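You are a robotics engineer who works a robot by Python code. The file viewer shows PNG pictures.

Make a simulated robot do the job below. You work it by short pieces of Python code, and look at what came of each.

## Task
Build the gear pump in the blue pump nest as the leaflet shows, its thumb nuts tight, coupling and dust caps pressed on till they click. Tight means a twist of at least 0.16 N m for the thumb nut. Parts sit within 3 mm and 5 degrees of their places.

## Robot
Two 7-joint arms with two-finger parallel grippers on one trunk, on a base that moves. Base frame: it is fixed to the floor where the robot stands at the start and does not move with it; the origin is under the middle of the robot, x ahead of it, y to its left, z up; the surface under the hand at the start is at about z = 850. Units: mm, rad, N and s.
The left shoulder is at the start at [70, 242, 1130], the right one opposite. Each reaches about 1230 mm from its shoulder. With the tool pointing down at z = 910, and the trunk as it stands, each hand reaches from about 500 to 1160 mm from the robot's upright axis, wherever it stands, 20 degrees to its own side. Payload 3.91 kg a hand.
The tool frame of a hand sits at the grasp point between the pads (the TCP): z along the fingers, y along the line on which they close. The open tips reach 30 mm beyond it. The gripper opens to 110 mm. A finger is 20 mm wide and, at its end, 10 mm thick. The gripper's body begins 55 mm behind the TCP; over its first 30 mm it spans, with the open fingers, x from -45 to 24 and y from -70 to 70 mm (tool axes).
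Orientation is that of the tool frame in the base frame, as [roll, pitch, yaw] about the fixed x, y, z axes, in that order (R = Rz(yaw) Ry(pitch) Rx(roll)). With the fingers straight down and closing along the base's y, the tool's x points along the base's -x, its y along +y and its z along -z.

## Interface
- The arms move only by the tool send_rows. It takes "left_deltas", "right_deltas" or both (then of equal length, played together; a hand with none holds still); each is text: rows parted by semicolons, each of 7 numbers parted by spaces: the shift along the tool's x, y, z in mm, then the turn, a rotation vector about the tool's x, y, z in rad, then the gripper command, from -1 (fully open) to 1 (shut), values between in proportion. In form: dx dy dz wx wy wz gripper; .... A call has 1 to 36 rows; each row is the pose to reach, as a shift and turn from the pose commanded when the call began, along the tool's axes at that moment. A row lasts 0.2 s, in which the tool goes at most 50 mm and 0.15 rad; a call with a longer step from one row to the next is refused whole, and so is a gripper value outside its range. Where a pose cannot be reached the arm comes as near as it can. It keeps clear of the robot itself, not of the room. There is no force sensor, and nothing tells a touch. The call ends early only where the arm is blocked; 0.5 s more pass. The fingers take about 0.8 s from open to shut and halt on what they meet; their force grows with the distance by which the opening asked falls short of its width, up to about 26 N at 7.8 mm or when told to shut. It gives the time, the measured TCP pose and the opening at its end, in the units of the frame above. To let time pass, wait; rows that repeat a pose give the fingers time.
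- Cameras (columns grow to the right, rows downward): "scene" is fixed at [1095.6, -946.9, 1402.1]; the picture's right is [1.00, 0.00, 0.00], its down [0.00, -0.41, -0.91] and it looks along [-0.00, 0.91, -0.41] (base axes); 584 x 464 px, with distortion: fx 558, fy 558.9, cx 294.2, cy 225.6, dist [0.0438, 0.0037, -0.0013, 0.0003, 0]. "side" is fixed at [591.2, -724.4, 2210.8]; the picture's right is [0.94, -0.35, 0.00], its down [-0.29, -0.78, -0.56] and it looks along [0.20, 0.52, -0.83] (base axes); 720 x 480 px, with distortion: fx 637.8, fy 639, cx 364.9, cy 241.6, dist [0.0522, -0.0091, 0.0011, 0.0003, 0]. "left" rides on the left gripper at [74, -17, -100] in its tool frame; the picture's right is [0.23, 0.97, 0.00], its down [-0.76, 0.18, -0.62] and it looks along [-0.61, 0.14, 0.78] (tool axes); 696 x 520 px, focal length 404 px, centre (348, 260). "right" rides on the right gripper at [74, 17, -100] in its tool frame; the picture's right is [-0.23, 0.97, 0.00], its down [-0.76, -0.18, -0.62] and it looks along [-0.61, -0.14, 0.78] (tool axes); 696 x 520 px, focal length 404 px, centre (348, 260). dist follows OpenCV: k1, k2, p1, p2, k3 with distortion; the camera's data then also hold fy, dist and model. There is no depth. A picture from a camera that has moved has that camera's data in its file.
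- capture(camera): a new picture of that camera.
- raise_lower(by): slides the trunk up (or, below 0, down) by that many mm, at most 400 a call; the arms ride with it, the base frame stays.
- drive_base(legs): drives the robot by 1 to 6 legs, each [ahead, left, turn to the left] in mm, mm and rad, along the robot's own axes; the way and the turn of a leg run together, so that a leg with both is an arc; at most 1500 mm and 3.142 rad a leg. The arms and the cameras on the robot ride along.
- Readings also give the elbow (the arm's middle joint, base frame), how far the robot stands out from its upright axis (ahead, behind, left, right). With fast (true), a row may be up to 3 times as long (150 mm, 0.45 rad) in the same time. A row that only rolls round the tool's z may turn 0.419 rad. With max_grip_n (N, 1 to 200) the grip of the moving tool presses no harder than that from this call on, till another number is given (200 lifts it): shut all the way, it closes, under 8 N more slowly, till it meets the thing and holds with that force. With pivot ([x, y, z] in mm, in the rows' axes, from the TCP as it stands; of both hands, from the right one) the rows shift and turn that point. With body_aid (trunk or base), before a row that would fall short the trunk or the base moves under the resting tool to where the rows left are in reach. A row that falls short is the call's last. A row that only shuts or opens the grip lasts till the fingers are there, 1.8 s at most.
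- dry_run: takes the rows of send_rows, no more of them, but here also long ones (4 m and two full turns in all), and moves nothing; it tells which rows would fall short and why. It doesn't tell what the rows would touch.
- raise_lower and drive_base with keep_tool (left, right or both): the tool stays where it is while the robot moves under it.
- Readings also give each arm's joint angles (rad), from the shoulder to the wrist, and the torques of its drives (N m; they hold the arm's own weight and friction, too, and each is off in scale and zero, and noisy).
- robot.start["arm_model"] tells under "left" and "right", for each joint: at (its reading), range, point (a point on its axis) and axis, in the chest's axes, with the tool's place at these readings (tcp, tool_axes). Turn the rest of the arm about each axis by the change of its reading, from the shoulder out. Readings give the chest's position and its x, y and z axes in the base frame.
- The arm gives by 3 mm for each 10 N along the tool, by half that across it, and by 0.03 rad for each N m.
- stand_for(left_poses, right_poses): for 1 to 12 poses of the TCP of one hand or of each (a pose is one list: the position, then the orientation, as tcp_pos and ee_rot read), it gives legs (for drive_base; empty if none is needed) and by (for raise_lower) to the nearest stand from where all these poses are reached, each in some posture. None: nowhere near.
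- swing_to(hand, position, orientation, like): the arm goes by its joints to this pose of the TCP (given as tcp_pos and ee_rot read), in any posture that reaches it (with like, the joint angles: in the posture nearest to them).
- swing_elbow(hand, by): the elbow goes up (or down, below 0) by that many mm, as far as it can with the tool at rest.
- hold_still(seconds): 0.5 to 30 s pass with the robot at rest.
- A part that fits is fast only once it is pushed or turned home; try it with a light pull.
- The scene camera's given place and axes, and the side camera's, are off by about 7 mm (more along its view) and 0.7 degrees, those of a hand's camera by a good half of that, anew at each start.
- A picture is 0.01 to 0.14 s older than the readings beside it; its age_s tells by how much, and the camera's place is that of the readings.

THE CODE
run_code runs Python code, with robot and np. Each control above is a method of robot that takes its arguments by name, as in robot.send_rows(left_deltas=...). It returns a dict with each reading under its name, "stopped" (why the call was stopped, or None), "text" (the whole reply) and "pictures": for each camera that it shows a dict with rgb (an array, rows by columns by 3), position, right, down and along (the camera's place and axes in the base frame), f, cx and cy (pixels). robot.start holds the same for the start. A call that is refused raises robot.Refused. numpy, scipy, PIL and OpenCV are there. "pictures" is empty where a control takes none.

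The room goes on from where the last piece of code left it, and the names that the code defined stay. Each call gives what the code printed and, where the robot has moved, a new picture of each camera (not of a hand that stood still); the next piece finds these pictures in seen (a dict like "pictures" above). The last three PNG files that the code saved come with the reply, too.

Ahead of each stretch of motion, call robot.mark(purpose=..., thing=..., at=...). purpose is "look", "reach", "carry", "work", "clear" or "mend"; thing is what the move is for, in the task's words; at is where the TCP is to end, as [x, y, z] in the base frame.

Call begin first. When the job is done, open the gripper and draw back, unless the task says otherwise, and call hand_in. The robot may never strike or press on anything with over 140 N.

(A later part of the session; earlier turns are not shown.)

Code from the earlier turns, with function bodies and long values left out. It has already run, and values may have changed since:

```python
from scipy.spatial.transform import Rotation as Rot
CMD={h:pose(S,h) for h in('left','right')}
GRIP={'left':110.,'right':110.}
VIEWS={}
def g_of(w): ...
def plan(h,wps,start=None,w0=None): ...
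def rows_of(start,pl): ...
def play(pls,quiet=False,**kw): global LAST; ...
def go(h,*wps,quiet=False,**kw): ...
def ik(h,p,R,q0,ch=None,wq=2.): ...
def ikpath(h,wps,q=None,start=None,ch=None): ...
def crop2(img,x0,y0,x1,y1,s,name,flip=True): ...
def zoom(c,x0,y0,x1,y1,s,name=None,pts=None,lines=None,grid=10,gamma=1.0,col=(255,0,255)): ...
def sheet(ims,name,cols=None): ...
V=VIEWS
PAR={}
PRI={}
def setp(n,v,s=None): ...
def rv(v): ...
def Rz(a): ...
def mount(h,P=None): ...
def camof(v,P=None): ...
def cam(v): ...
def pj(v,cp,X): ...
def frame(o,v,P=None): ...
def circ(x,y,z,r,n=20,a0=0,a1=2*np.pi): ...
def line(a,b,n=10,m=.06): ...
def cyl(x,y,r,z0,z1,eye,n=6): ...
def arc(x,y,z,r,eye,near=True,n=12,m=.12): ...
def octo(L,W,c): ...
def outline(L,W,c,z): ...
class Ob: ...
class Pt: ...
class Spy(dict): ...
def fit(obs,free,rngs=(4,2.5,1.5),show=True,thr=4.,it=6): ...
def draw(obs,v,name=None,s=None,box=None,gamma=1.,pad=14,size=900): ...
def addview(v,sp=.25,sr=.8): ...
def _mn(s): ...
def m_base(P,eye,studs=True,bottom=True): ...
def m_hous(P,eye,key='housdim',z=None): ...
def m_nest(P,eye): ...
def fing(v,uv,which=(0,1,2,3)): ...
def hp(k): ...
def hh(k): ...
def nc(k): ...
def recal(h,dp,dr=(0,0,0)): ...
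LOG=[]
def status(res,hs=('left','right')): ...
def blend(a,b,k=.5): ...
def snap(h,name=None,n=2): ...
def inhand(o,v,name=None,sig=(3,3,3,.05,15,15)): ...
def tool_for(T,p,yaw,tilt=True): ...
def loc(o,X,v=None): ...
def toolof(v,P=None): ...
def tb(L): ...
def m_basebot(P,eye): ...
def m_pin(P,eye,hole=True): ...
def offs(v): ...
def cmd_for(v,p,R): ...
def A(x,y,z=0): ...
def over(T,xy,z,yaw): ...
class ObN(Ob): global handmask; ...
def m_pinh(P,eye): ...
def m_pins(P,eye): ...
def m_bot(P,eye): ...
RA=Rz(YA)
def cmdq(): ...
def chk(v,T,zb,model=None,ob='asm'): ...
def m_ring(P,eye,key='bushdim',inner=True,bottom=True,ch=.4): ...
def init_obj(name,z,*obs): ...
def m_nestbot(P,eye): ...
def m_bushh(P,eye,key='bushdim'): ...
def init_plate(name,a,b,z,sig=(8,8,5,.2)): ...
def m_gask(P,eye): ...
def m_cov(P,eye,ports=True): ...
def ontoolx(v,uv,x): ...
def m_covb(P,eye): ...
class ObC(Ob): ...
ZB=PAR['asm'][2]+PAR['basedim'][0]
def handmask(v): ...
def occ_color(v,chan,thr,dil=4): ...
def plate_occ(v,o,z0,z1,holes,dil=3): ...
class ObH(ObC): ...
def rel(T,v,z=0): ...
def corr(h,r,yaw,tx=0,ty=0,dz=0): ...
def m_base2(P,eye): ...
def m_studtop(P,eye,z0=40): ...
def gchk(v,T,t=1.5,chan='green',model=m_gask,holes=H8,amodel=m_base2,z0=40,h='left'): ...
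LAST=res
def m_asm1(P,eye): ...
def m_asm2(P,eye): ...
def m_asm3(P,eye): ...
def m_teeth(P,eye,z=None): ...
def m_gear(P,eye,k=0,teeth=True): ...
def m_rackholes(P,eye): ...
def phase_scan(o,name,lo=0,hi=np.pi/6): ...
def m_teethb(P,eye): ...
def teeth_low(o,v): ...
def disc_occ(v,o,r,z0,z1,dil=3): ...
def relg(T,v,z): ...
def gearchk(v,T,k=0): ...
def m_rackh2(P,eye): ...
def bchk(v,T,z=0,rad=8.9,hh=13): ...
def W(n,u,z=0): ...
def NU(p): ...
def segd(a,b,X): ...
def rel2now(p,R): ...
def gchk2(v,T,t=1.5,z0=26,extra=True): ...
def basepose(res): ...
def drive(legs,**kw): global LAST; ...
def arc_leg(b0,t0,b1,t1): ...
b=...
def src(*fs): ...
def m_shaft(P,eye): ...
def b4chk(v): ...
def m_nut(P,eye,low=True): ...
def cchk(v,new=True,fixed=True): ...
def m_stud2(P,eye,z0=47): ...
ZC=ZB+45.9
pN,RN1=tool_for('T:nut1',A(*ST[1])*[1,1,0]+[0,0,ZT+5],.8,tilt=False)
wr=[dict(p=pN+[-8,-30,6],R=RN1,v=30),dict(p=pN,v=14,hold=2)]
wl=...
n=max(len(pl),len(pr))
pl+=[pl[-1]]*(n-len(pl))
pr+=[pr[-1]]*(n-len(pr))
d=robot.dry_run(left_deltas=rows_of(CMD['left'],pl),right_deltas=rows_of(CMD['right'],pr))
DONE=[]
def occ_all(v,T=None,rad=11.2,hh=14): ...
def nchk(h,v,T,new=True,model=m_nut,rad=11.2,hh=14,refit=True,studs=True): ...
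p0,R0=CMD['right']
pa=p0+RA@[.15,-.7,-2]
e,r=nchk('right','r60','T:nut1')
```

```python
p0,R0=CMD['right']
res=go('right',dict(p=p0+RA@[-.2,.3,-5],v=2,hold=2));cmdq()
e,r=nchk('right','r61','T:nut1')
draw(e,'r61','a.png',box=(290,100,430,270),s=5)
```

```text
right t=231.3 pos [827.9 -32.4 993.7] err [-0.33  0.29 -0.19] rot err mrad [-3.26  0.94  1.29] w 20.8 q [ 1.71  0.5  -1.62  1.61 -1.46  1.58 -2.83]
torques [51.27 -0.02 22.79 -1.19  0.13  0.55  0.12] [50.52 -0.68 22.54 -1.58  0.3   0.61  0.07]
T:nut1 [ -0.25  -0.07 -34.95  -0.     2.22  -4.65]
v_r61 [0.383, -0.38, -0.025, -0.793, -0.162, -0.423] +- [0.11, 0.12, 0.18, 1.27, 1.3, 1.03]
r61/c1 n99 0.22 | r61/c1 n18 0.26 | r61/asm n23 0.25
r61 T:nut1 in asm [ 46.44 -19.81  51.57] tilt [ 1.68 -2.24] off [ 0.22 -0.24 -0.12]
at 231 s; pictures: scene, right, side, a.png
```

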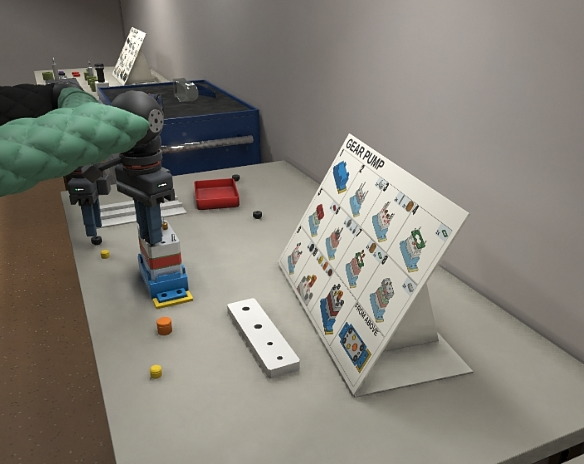

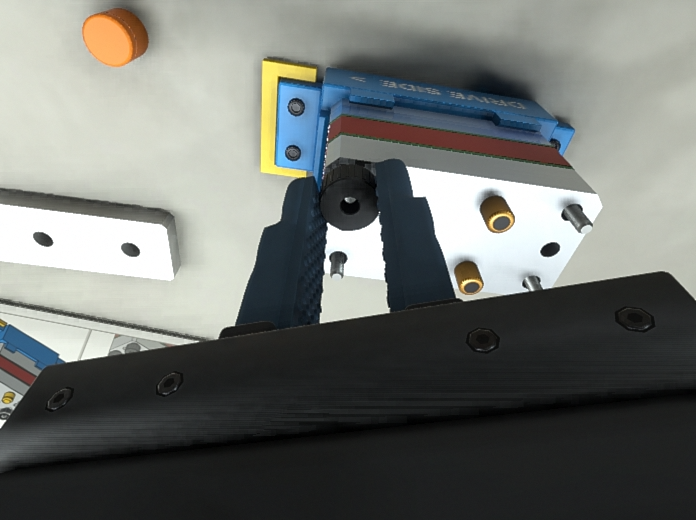

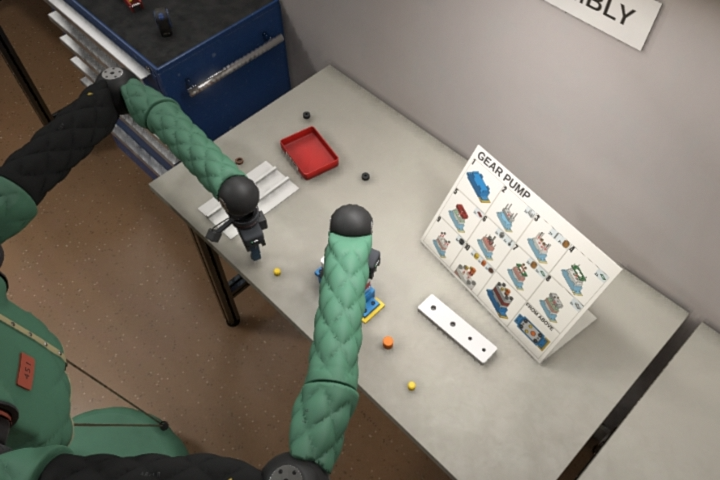

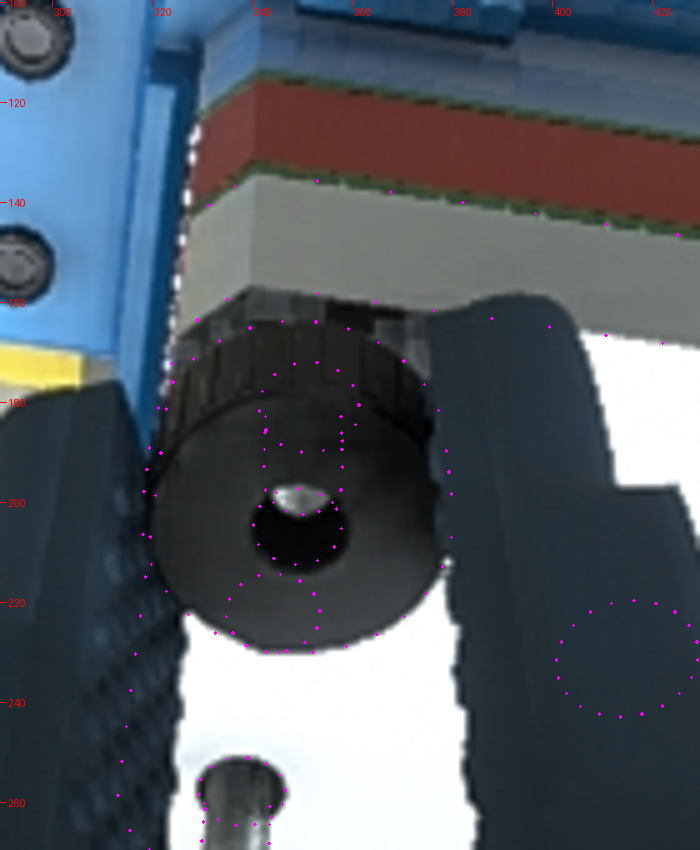

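```python
p0,R0=CMD['right']
res=go('right',dict(p=p0+RA@[-.3,.2,-3],v=2,hold=2));cmdq()
e,r=nchk('right','r62','T:nut1')
draw(e,'r62','a.png',box=(290,100,430,270),s=5)
```

```text
right t=232.3 pos [829.6 -32.6 992.3] err [ 1.31 -0.27  1.41] rot err mrad [-4.7   2.34  1.29] w 20.8 q [ 1.71  0.5  -1.62  1.61 -1.46  1.58 -2.83]
torques [50.52 -0.68 22.54 -1.58  0.3   0.61  0.07] [48.52 -2.49 21.45 -1.13  0.3   0.    0.11]
T:nut1 [ -0.3   -0.11 -34.92   0.     2.58  -5.13]
v_r62 [-0.325, -0.035, 0.876, -0.377, -0.095, 0.647] +- [0.1, 0.13, 0.19, 1.29, 1.32, 1.04]
r62/c1 n96 0.27 | r62/c1 n18 0.28 | r62/asm n22 0.23
r62 T:nut1 in asm [ 46.18 -19.54  50.3 ] tilt [ 2.23 -1.73] off [ 0.33 -0.17  1.58]
at 232 s; pictures: scene, side, a.png
```

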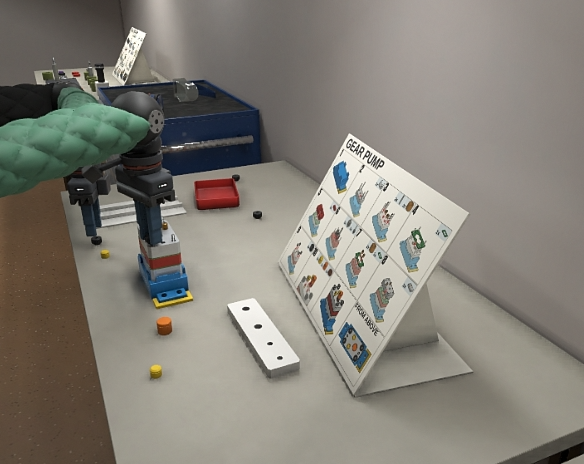

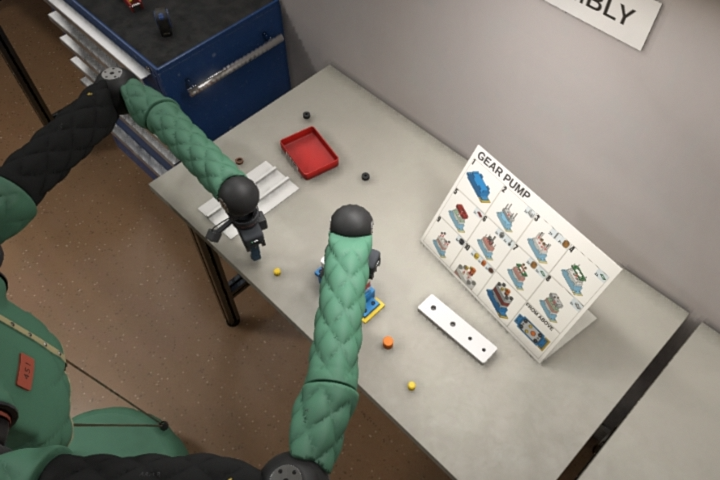

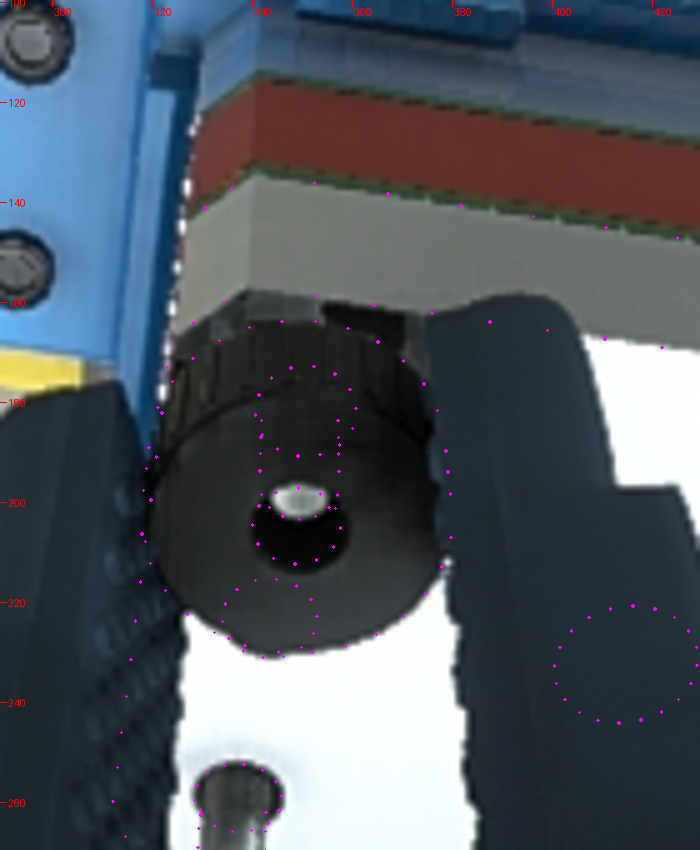

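```python
def turn_rows(h,ang,dz=0,rate=.38,w=None,start=None,hold=0,dxy=(0,0)):
    p0,R0=start or CMD[h];w=GRIP[h] if w is None else w
    tot=abs(ang)/rate;ramp=min(1.5,tot/2) if tot>1.2 else 0;n=max(1,int(np.ceil(tot+ramp-1e-6)))
    tt=np.arange(1,n+1)*(tot+ramp)/n
    s=(np.where(tt<ramp,tt**2/(2*ramp),np.where(tt>tot,tot-(tot+ramp-tt)**2/(2*ramp),tt-ramp/2)) if ramp else tt)/tot
    out=[(p0+np.array([dxy[0],dxy[1],dz])*k,R0@Rz(ang*k),w) for k in s]
    return out+[out[-1]]*hold
p0=CMD['right'][0]
robot.mark(purpose="work",thing="thumb nut",at=[float(p0[0]),float(p0[1]),float(ZC+34.9)])
pr=turn_rows('right',np.pi,-.8,hold=1)
d=robot.dry_run(right_deltas=rows_of(CMD['right'],turn_rows('right',5.7,-.8)));print(d['text'])
res=play({'right':pr});cmdq()
e,r=nchk('right','r63','T:nut1')
draw(e,'r63','a.png',box=(250,60,470,300),s=4)
```

```text
right hand would fall short: row 10, 11, 12, 13, 14, 15, 16, 17 (row 10: joint 7 at its end (1 is at the shoulder); short by 0.0 mm and 2.705 rad; another posture of the arm reaches the last pose; with body_aid the robot looks for a place from which the rows are in reach)
right t=234.8 pos [829.  -33.  992.1] err [ 0.71 -0.67  2.01] rot err mrad [-7.48 -0.52 -3.29] w 20.8 q [ 1.83  0.48 -1.78  1.61 -1.36  1.48  0.3 ]
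torques [48.52 -2.49 21.45 -1.13  0.3   0.    0.11] [46.62 -4.78 20.62 -2.56  0.24 -0.59  0.15]
T:nut1 [ -0.13   0.12 -34.94  -0.     1.17  -1.35]
v_r63 [-0.375, 0.033, 1.181, 0.401, 0.122, -0.835] +- [0.07, 0.06, 0.13, 1.29, 1.24, 0.68]
r63/c1 n160 0.55 | r63/c1 n9 0.09 | r63/asm n44 0.17
r63 T:nut1 in asm [ 46.05 -19.48  50.09] tilt [-4.67  2.11] off [-0.02 -0.3   2.18]
at 235 s; pictures: scene, right, side, a.png
```

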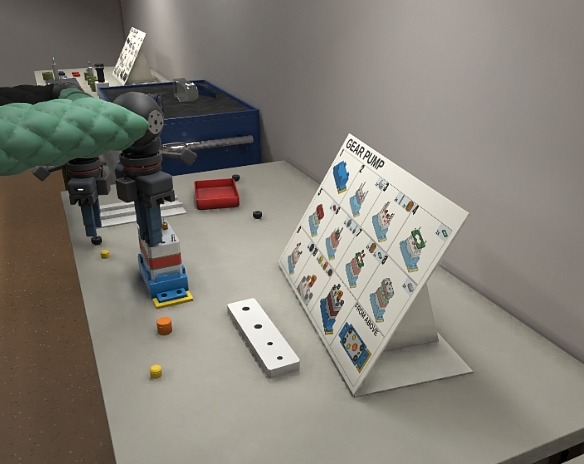

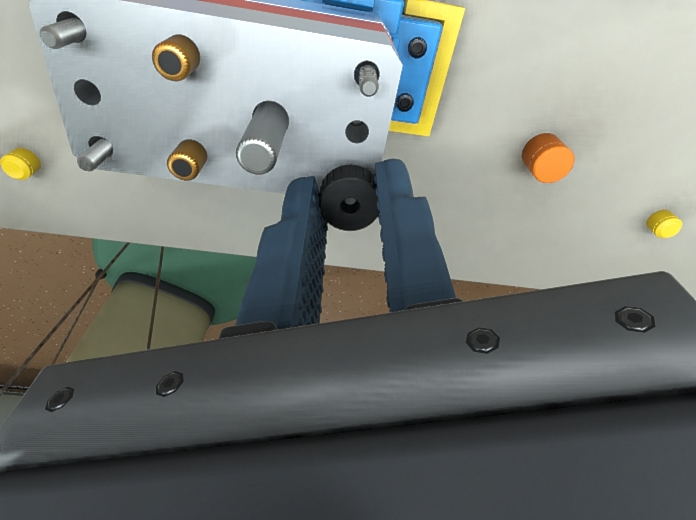

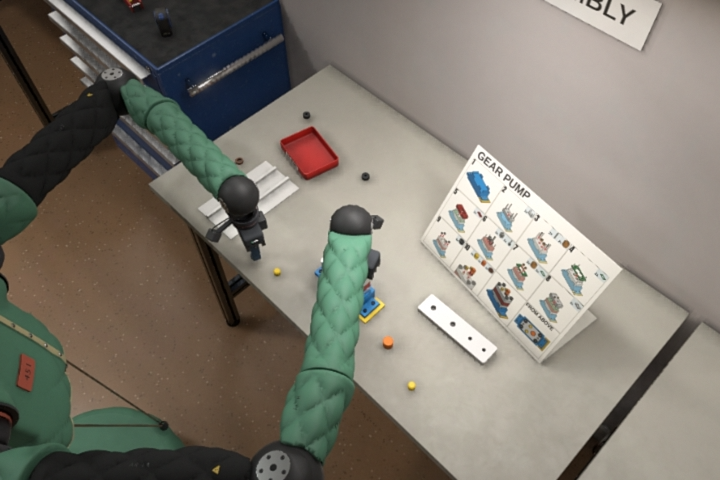

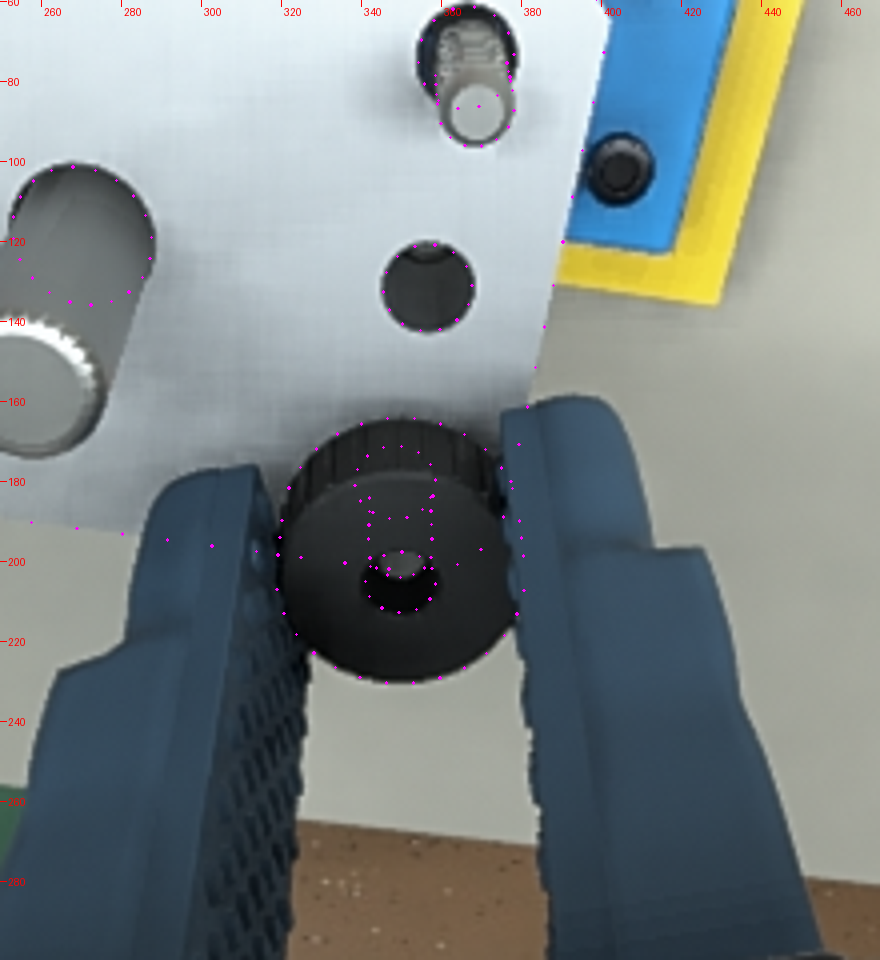

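```python
def rows_of(start,pl):
    p0,R0=start;out=[];prev=np.zeros(3)
    for p,R,w in pl:
        v=Rot.from_matrix(R0.T@R).as_rotvec();n=np.linalg.norm(v)
        if np.linalg.norm(prev)>2.5:
            u=v/n if n>1e-6 else prev/np.linalg.norm(prev)
            v=min((v+2*np.pi*k*u for k in(-1,0,1)),key=lambda x:np.linalg.norm(x-prev))
        prev=v
        out.append(' '.join('%.3f'%x for x in R0.T@(p-p0))+' '+' '.join('%.5f'%x for x in v)+' %.4f'%g_of(w))
    return '; '.join(out)
pr=turn_rows('right',2.58,0,hold=1)
res=play({'right':pr});cmdq()
e,r=nchk('right','r64','T:nut1')
draw(e,'r64','a.png',box=(250,60,470,300),s=4)
ims=[zoom(V[v],330,190,370,220,10,grid=5) for v in('r61','r62','r63','r64')];sheet(ims,'b.png',2)
```

```text
right t=237.0 pos [829.  -33.  991.6] err [ 0.71 -0.67  1.51] rot err mrad [-4.25 -0.72 -6.3 ] w 20.7 q [ 1.96  0.45 -1.97  1.61 -1.24  1.34  2.85]
torques [46.62 -4.78 20.62 -2.56  0.24 -0.59  0.15] [46.72 -2.47 19.21 -3.19  0.62  0.52  0.09]
T:nut1 [ -0.17   0.18 -34.85  -0.    -0.68  -3.41]
v_r64 [-0.29, 0.216, 0.787, 0.227, 0.044, -0.227] +- [0.16, 0.2, 0.34, 1.47, 1.46, 1.31]
r64/c1 n16 0.13 | r64/c1 n11 0.24 | r64/asm n0 0.00
r64 T:nut1 in asm [ 45.84 -19.71  49.54] tilt [ 0.47 -2.07] off [ 0.07 -0.12  1.54]
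at 237 s; pictures: scene, right, side, a.png, b.png
```

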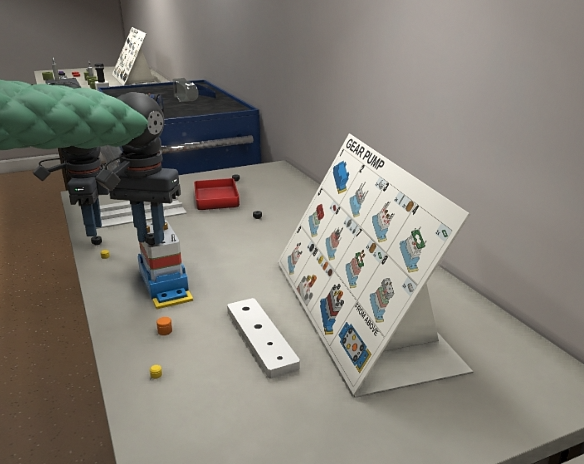

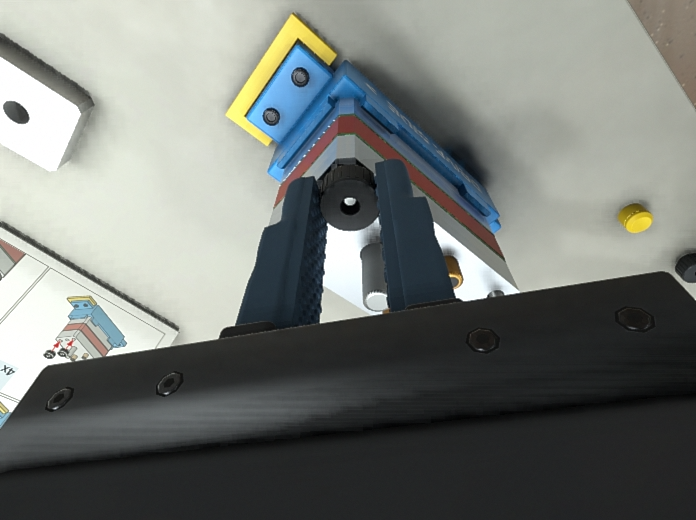

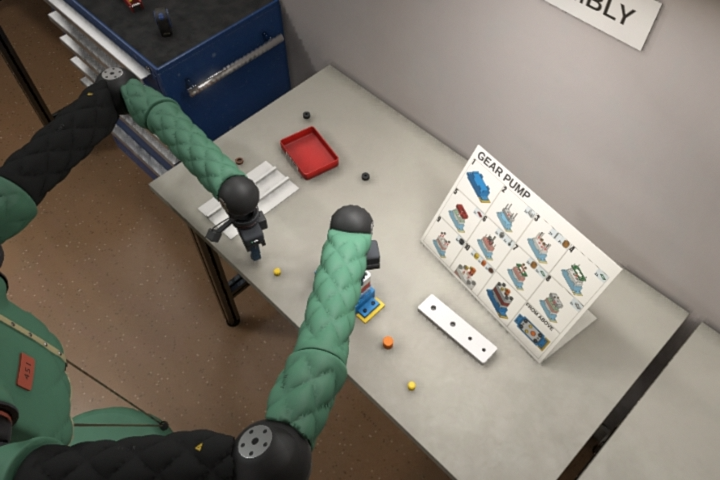

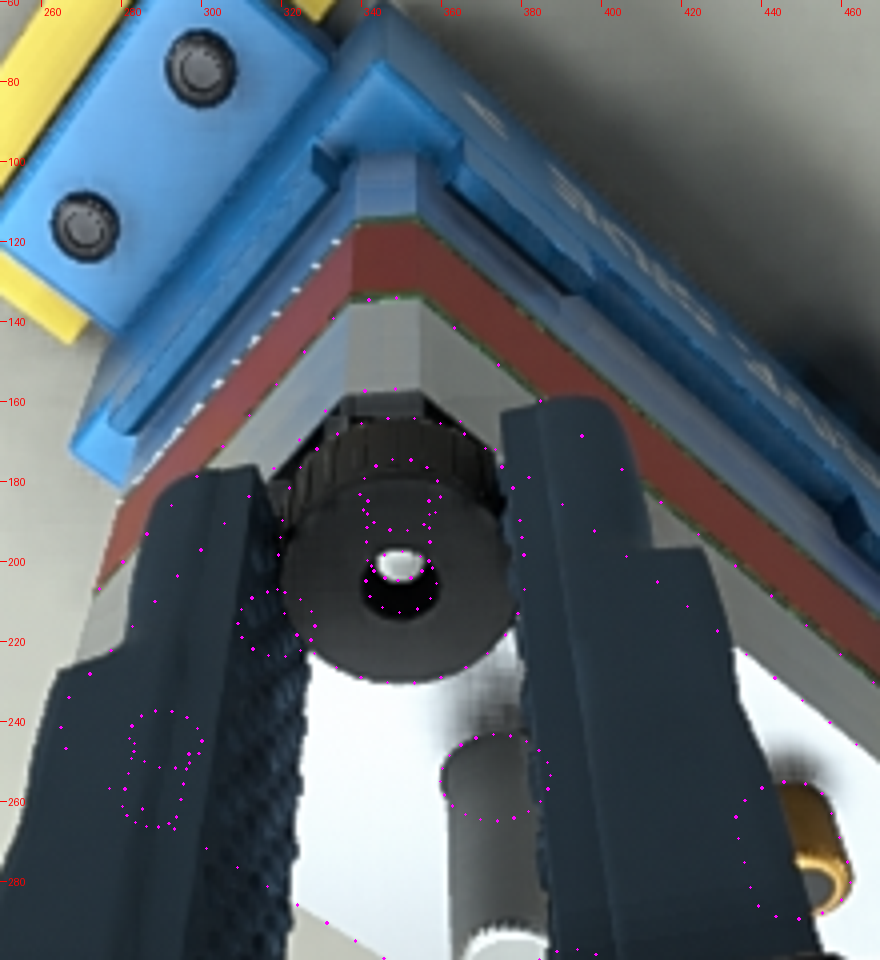

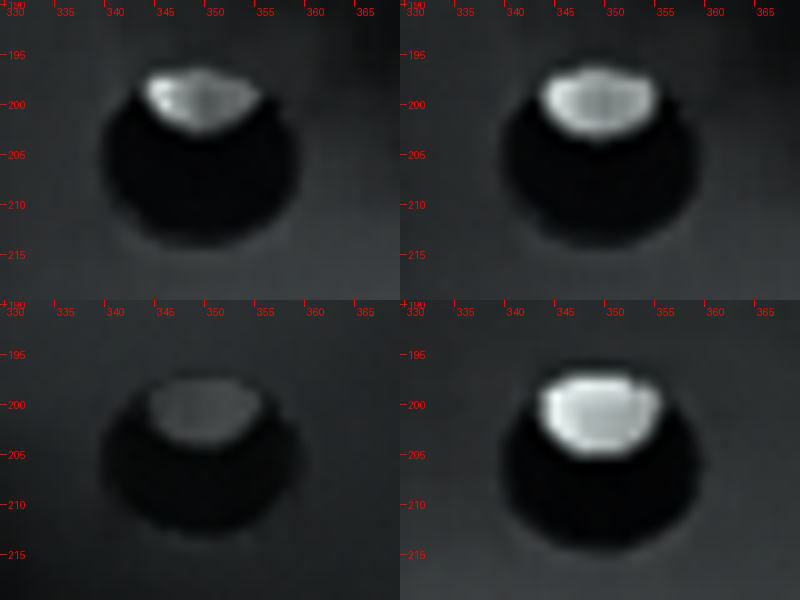

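```python
def cycle_rows(h,back,fwd,dz0=0,dxy=(0,0),wo=27.5,rate=.405):
    p0,R0=CMD[h]
    pl=[(p0,R0,wo)]
    pl+=turn_rows(h,-back,dz0,rate,w=wo,start=(p0,R0),dxy=dxy)
    p1,R1=pl[-1][:2]
    pl+=[(p1,R1,wo),(p1,R1,0.)]
    if fwd: pl+=turn_rows(h,fwd,-fwd/2/np.pi,rate,w=0.,start=(p1,R1))
    return pl
pr=cycle_rows('right',5.7,5.7,dz0=1.2);print(len(pr))
d=robot.dry_run(right_deltas=rows_of(CMD['right'],pr));print(d['text'])
res=play({'right':pr});cmdq()
e,r=nchk('right','r65','T:nut1')
ims=[zoom(V[v],330,190,370,220,10,grid=5) for v in('r64','r65')];sheet(ims,'b.png',2)
```

```text
35
every row is in reach
right t=245.2 pos [828.6 -32.3 989.2] err [ 0.31  0.03 -1.19] rot err mrad [ 0.44 -2.74  2.7 ] w 19.8 q [ 1.95  0.45 -1.96  1.62 -1.25  1.34  2.84]
torques [46.72 -2.47 19.21 -3.19  0.62  0.52  0.09] [52.69  0.47 22.51 -5.32  0.3   0.99  0.05]
T:nut1 [  0.04   0.12 -34.7    0.     0.55  -1.42]
v_r65 [-0.38, -0.16, 0.285, -0.243, -0.25, 1.074] +- [0.16, 0.21, 0.34, 1.47, 1.46, 1.34]
r65/c1 n17 0.11 | r65/c1 n12 0.33 | r65/asm n0 0.00
r65 T:nut1 in asm [ 45.56 -19.74  48.13] tilt [ 0.78 -1.87] off [-0.22 -0.14 -0.31]
at 245 s; pictures: scene, side, b.png
```

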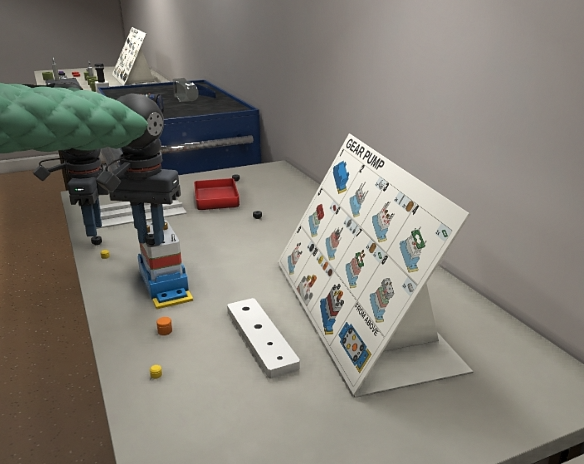

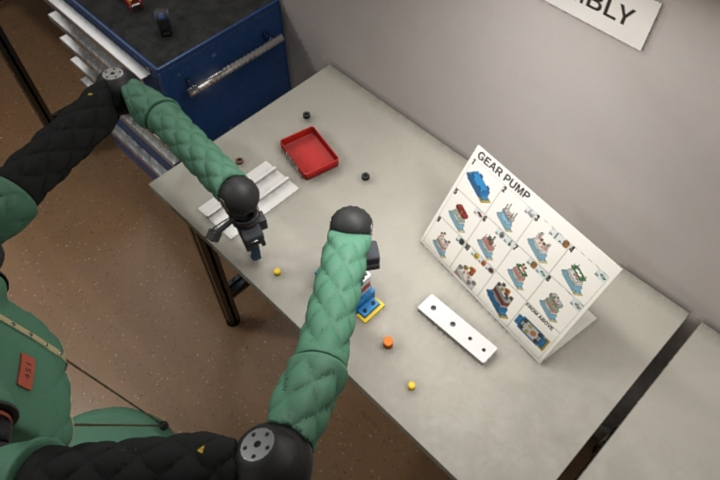

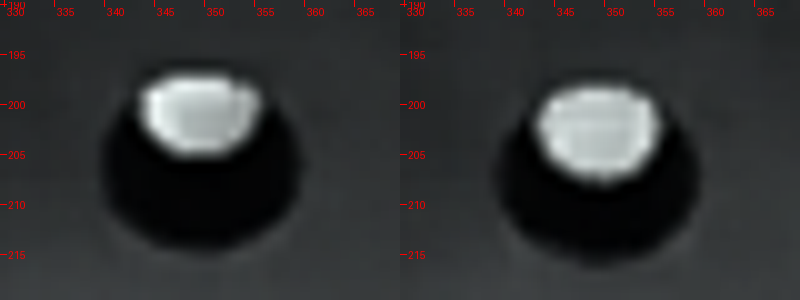

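```python
res=play({'right':cycle_rows('right',5.7,5.7,dz0=-.2)});cmdq()
e,r=nchk('right','r66','T:nut1')
ims=[zoom(V[v],330,190,370,220,10,grid=5) for v in('r65','r66')];sheet(ims,'b.png',2)
```

```text
right t=253.4 pos [827.6 -33.8 990.4] err [-0.69 -1.47  1.12] rot err mrad [-4.67 -2.67 -6.29] w 19.8 q [ 1.95  0.45 -1.96  1.61 -1.25  1.35  2.85]
torques [52.69  0.47 22.51 -5.32  0.3   0.99  0.05] [48.45 -5.36 21.42 -4.54  0.48 -0.35 -0.03]
T:nut1 [  0.41  -0.12 -34.54  -0.     3.69   1.  ]
v_r66 [-0.004, -0.469, 0.268, -0.213, -0.267, 0.653] +- [0.16, 0.22, 0.37, 1.47, 1.47, 1.36]
r66/c1 n13 0.15 | r66/c1 n10 0.27 | r66/asm n0 0.00
r66 T:nut1 in asm [ 46.4  -19.91  48.32] tilt [-1.58  3.16] off [-0.35 -1.2   0.83]
at 253 s; pictures: scene, side, b.png
```

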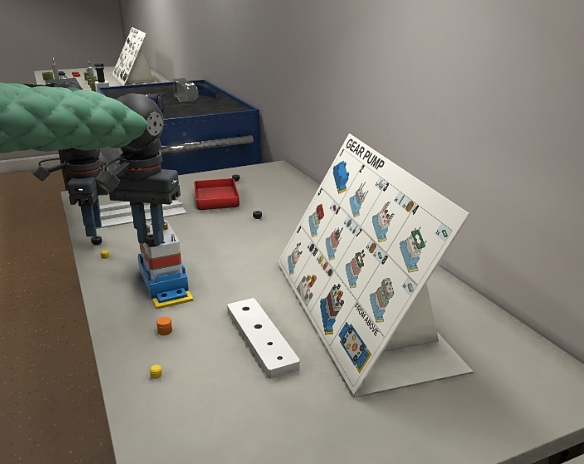

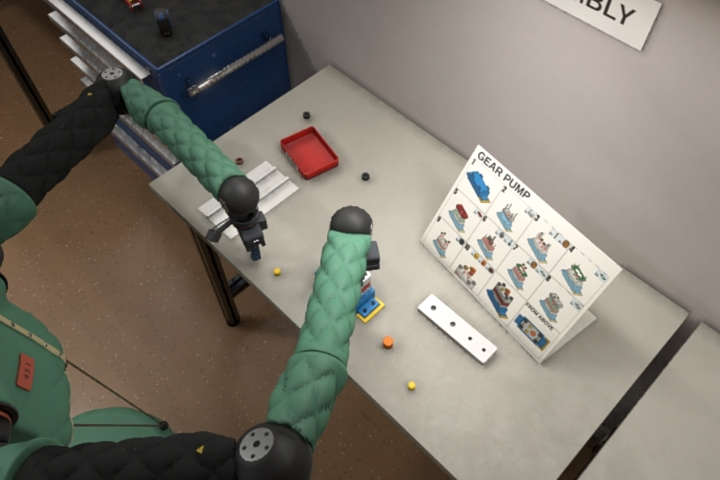

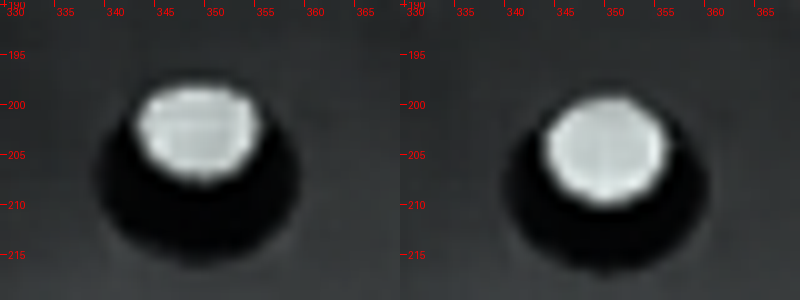

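```python
def m_tip(P,eye):
    ro,ri,h,z0=P['nutdim'];d,rt=P['tipd']
    return [arc(0,0,h-d,rt,eye,False,12,.5)]
def m_nuthole(P,eye):
    ro,ri,h,z0=P['nutdim']
    return [arc(0,0,h-.3,ro,eye,False,14,.6),arc(0,0,z0+.3,ro,eye,True,12,.6),arc(0,0,h,ri,eye,False,12,.05)]
def tipd(v,T,d0):
    oc=V[v].pop('occ',None)
    setp('_n',PAR[T].copy(),[1,1,.3,1e-4,3,3]);PAR['T:_n']=PAR.pop('_n');PRI['T:_n']=PRI.pop('_n')
    fit([ObN(v,'T:_n',m_nuthole)],['T:_n'],rngs=(3,2,1.5),show=False)
    setp('tipd',[d0,2.0],[3,1e-4])
    fit([ObN(v,'T:_n',m_tip)],['tipd'],rngs=(2,1.5,1),show=False)
    if oc is not None: V[v]['occ']=oc
    return PAR['tipd'][0]
for v,d0 in(('r62',5),('r63',4.5),('r64',4),('r65',3.2),('r66',2.3)): print(v,tipd(v,'T:nut1',d0))
res=play({'right':cycle_rows('right',5.7,5.7,dz0=0.2)});cmdq()
e,r=nchk('right','r67','T:nut1');print(tipd('r67','T:nut1',1.4))
ims=[zoom(V[v],330,190,370,220,10,grid=5) for v in('r66','r67')];sheet(ims,'b.png',2)
```

```text
r62 4.912959651537565
r63 4.216444391824335
r64 3.5889558087232167
r65 2.706091667388863
r66 1.9341272665566698
right t=261.5 pos [829.1 -32.1 990. ] err [0.81 0.23 1.43] rot err mrad [-0.54 -2.54 -0.3 ] w 20.4 q [ 1.94  0.45 -1.95  1.61 -1.25  1.35  2.85]
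torques [48.45 -5.36 21.42 -4.54  0.48 -0.35 -0.03] [48.77  0.47 19.4  -5.39 -0.06  0.96  0.07]
T:nut1 [ -0.27  -0.19 -34.86  -0.     4.63  -1.48]
v_r67 [-0.299, -0.296, -0.116, -0.163, 0.142, -0.123] +- [0.15, 0.2, 0.34, 1.47, 1.46, 1.3]
r67/c1 n15 0.14 | r67/c1 n11 0.20 | r67/asm n0 0.00
r67 T:nut1 in asm [ 46.17 -19.41  47.07] tilt [3.09 1.99] off [ 0.11 -0.18  0.6 ]
0.8485289207185086
at 261 s; pictures: scene, side, b.png
```

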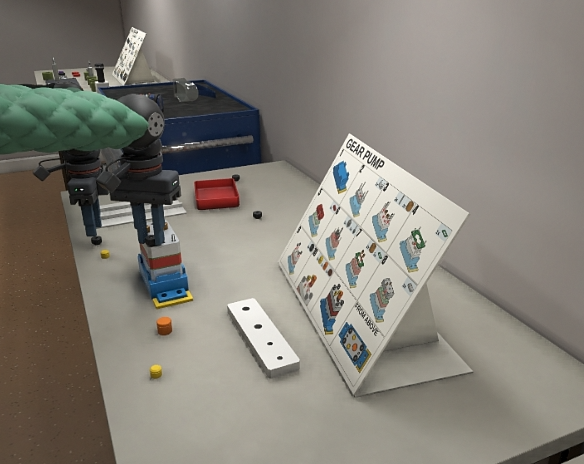

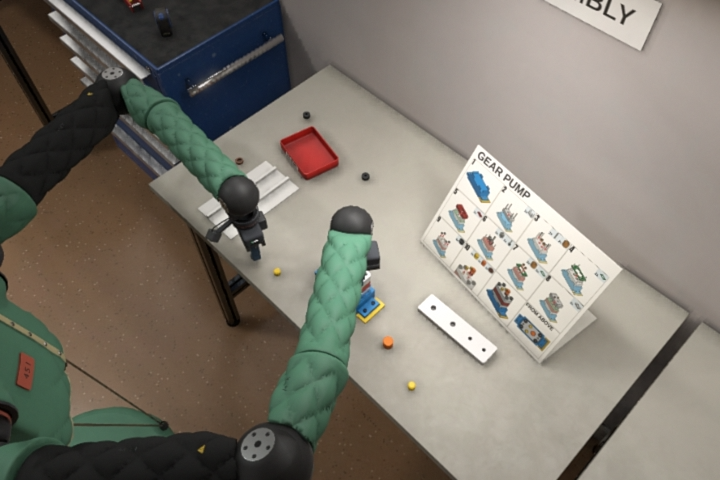

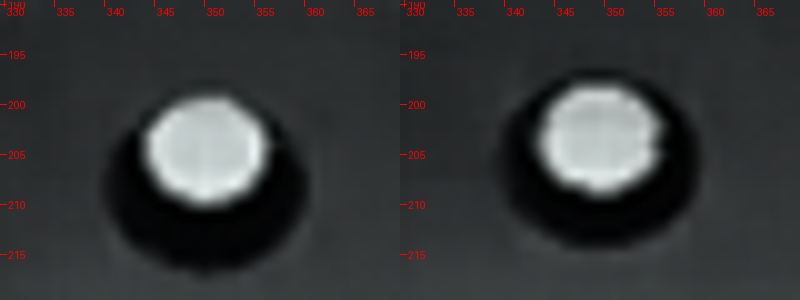

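```python
res=play({'right':cycle_rows('right',5.7,2.0,dz0=0.3)});print('tq7',LOG[-1][5][6]);tot=2.0
while abs(LOG[-1][5][6]-.08)<.17 and tot<5.6:
    a=min(1.25,5.7-tot);res=play({'right':turn_rows('right',a,-a/2/np.pi,.4)});tot+=a;print(tot,'tq7',LOG[-1][5][6])
cmdq()
e,r=nchk('right','r68','T:nut1');print(tipd('r68','T:nut1',.2))
ims=[zoom(V[v],330,190,370,220,10,grid=5) for v in('r67','r68')];sheet(ims,'b.png',2)
```

```text
right t=267.9 pos [828.6 -33.3 988.7] err [ 0.31 -0.97  0.15] rot err mrad [2.08 0.13 2.7 ] w 21.1 q [ 1.76  0.5  -1.69  1.61 -1.42  1.52 -0.81]
tq7 0.08
right t=269.2 pos [827.8 -32.4 989.9] err [-0.49 -0.07  1.54] rot err mrad [-2.03  3.5   5.7 ] w 19.6 q [ 1.81  0.49 -1.76  1.61 -1.37  1.48  0.42]
3.25 tq7 0.24
right t=270.5 pos [828.6 -32.7 987.9] err [ 0.31 -0.37 -0.26] rot err mrad [-1.34  0.87  6.7 ] w 20.4 q [ 1.87  0.47 -1.84  1.61 -1.32  1.42  1.66]
4.5 tq7 0.32
torques [50.76 -1.4  22.35 -2.32  0.59  0.71  0.24] [50.65 -0.72 21.94 -4.81  0.02  0.58  0.32]
T:nut1 [  0.21  -0.08 -34.63  -0.     4.31   0.03]
v_r68 [-0.352, 0.052, 0.723, -0.206, -0.092, 1.879] +- [0.09, 0.18, 0.36, 1.46, 1.45, 1.39]
r68/c1 n50 0.63 | r68/c1 n14 0.57 | r68/asm n15 0.59
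r68 T:nut1 in asm [ 45.45 -19.75  46.87] tilt [-3.    4.29] off [-0.19 -0.13  0.59]
0.6162413252143489
at 270 s; pictures: scene, right, side, b.png
```

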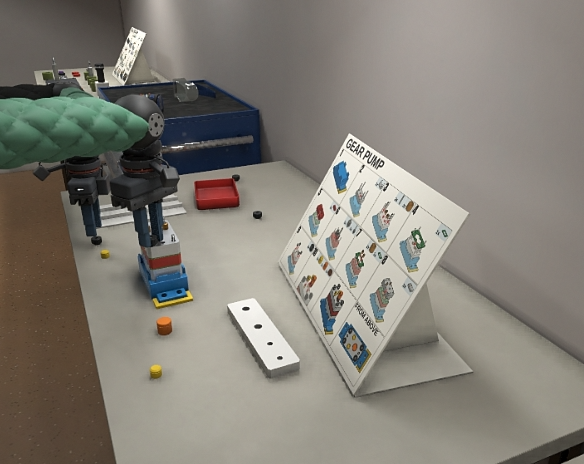

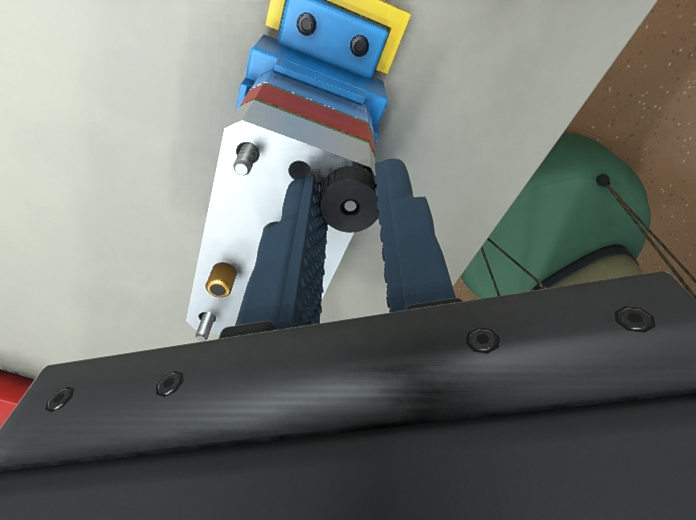

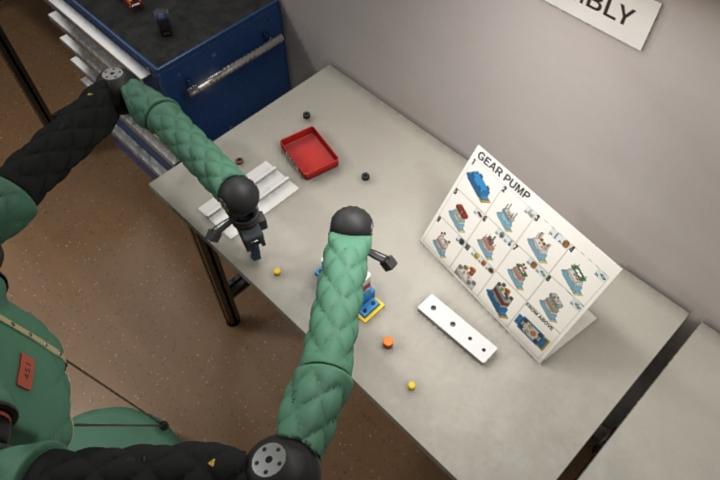

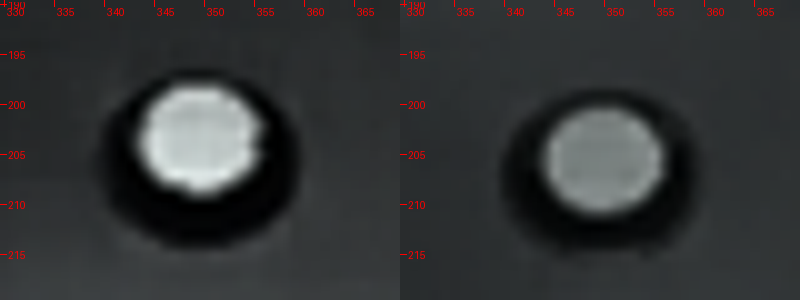

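```python
def tq(h,n=8):
    T_=np.array([robot.capture(camera='scene')[h+'_joint torques'] for i in range(n)]);return T_.mean(0),T_.std(0)
print(tq('right'));print(tq('left'))
b=np.array([l[5][6] for l in LOG if l[0]=='right'][:-3]);print('right tq7 baseline',b.mean(),b.std())
b=np.array([l[5][6] for l in LOG if l[0]=='left']);print('left tq7 baseline',b.mean(),b.std())
print([(round(float(l[1])),l[5][6]) for l in LOG if l[0]=='right'][-14:])
ims=[zoom(V[v],305,150,395,240,7,grid=10,gamma=.55) for v in('r67','r68')];sheet(ims,'b.png',2)
print(LAST['time'])
```

```text
Traceback (most recent call last):
  File "code126", line 4, in <module>
    print(tq('right'));print(tq('left'))
          ~~^^^^^^^^^
  File "code126", line 3, in tq
    T_=np.array([robot.capture(camera='scene')[h+'_joint torques'] for i in range(n)]);return T_.mean(0),T_.std(0)
                 ~~~~~~~~~~~~~~~~~~~~~~~~~~~~~^^^^^^^^^^^^^^^^^^^^
KeyError: 'right_joint torques'
at 270 s; pictures: none, as the robot has not moved
```

```python
print(robot.capture(camera='scene').keys())
b=np.array([l[5][6] for l in LOG if l[0]=='right'][:-3]);print('right tq7 baseline',b.mean(),b.std())
b=np.array([l[5][6] for l in LOG if l[0]=='left']);print('left tq7 baseline',b.mean(),b.std())
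print([(round(float(l[1])),float(l[5][6])) for l in LOG if l[0]=='right'][-14:])
print([(round(float(l[1])),round(float(1000*Rot.from_matrix(l[3][1]@l[2][1].T).as_rotvec()[2]),1)) for l in LOG if l[0]=='right'][-14:])
ims=[zoom(V[v],305,150,395,240,7,grid=10,gamma=.55) for v in('r67','r68')];sheet(ims,'b.png',2)
```

```text
dict_keys(['stopped', 'text', 'taken', 'pictures'])
right tq7 baseline 0.09945205479452056 0.03930528253942269
left tq7 baseline 0.07184210526315789 0.03194199209075353
[(208, 0.13), (213, 0.06), (228, 0.14), (230, 0.12), (231, 0.07), (232, 0.11), (235, 0.15), (237, 0.09), (245, 0.05), (253, -0.03), (262, 0.07), (268, 0.08), (269, 0.24), (270, 0.32)]
[(208, 0.6), (213, -0.4), (228, 1.3), (230, 1.3), (231, 1.3), (232, 1.3), (235, -3.3), (237, -6.3), (245, 2.7), (253, -6.3), (262, -0.3), (268, 2.7), (269, 5.7), (270, 6.7)]
at 270 s; pictures: b.png
```

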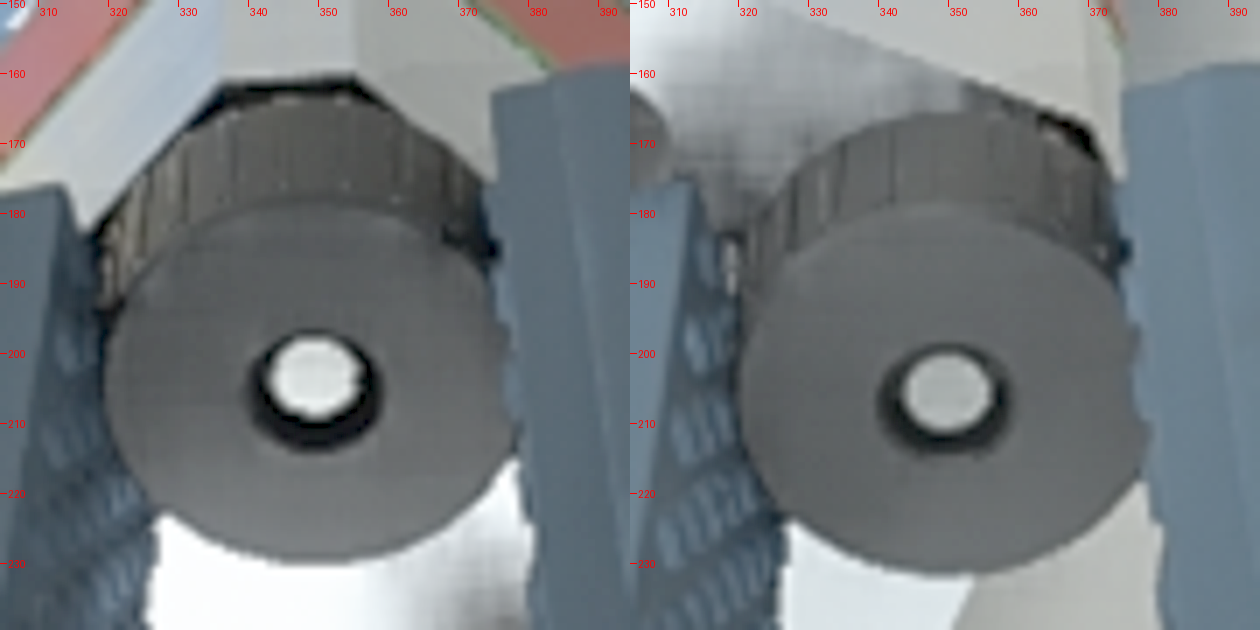

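```python
res=play({'right':turn_rows('right',.6,0,.2)});cmdq()
c=snap('right','r69',3);print(tipd('r69','T:nut1',.5))
ims=[zoom(V[v],305,150,395,240,7,grid=10,gamma=.55) for v in('r68','r69')];sheet(ims,'b.png',2)
```

```text
right t=271.8 pos [828.5 -32.8 988. ] err [ 0.21 -0.47 -0.16] rot err mrad [-0.7  -0.93  3.7 ] w 19.8 q [ 1.9   0.47 -1.89  1.61 -1.29  1.39  2.25]
torques [50.65 -0.72 21.94 -4.81  0.02  0.58  0.32] [49.94 -2.92 21.98 -4.83  0.29 -0.13  0.34]
0.47981192295858416
at 272 s; pictures: scene, right, side, b.png
```

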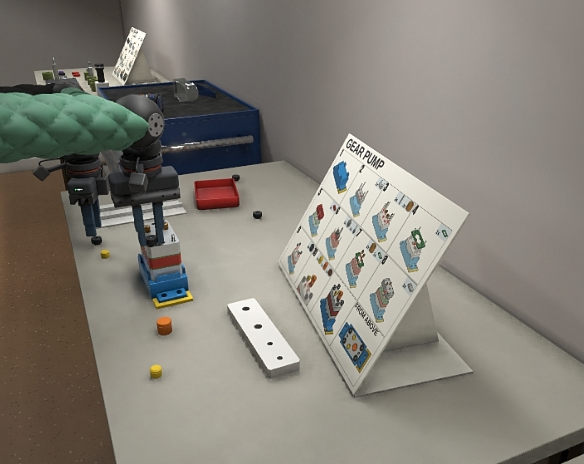

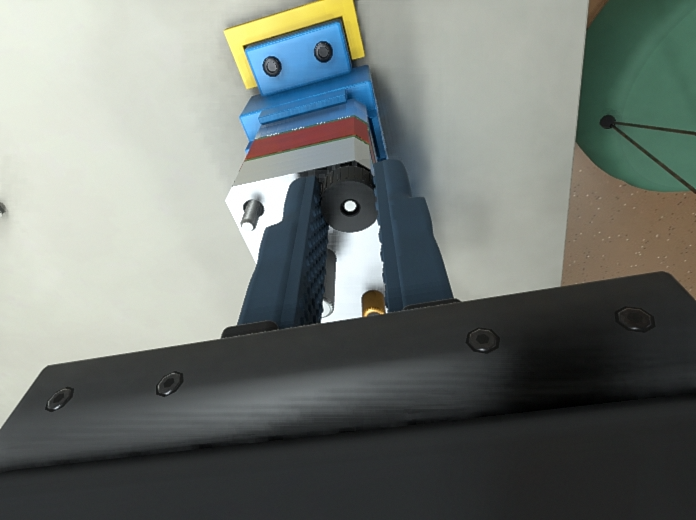

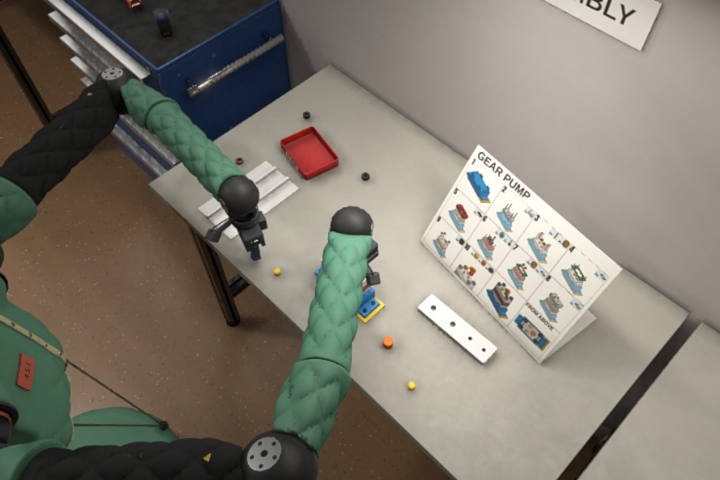

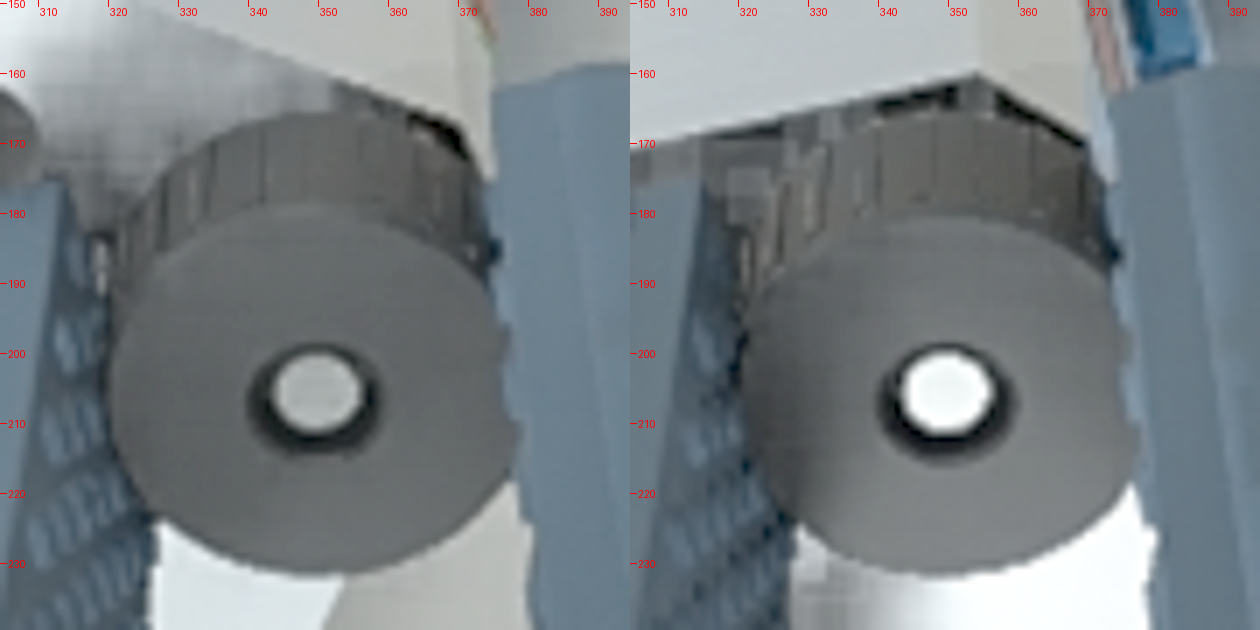

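```python
DONE.append((46,-19.5,11.2,46,60.5))
def zz(v,u,w,r=30,s=7,g=1): return zoom(V[v],u-r,w-r,u+r,w+r,s,gamma=g)
snap('scene','sc69',8)
ims=[zz('l35',187,201),zz('r63',664,224),zz('r64',635,218),zz('r63',548,158),zz('r60',118,36,35,6),zz('r61',115,37,35,6),zz('scene55',155,371,15,14),zz('scene55',164,325,15,14),zz('scl30',150,191,15,14)]
sheet(ims,'a.png',3)
for v in V:
    if V[v].get('hand') in('left','right') and v in VIEWS:
        try:
            for nm,X in dict(seal=(681,511),nut3=(992,327),nut4=(912,607)).items():
                X=np.array([X[0],X[1],856.]);uv=pj(v,camof(v),X[None])[0];d=np.linalg.norm(cam(v)['position']-X)
                if 0<uv[0]<696 and 0<uv[1]<300 and (X-cam(v)['position'])@cam(v)['along']>0: print(v,nm,uv,round(d))
        except Exception as ex: pass
```

```text
l0 seal [357.04  99.96] 466
l0 nut3 [185.77 281.9 ] 644
l0 nut4 [383.11 274.56] 590
r1 nut3 [636.03 158.89] 427
at 272 s; pictures: a.png
```

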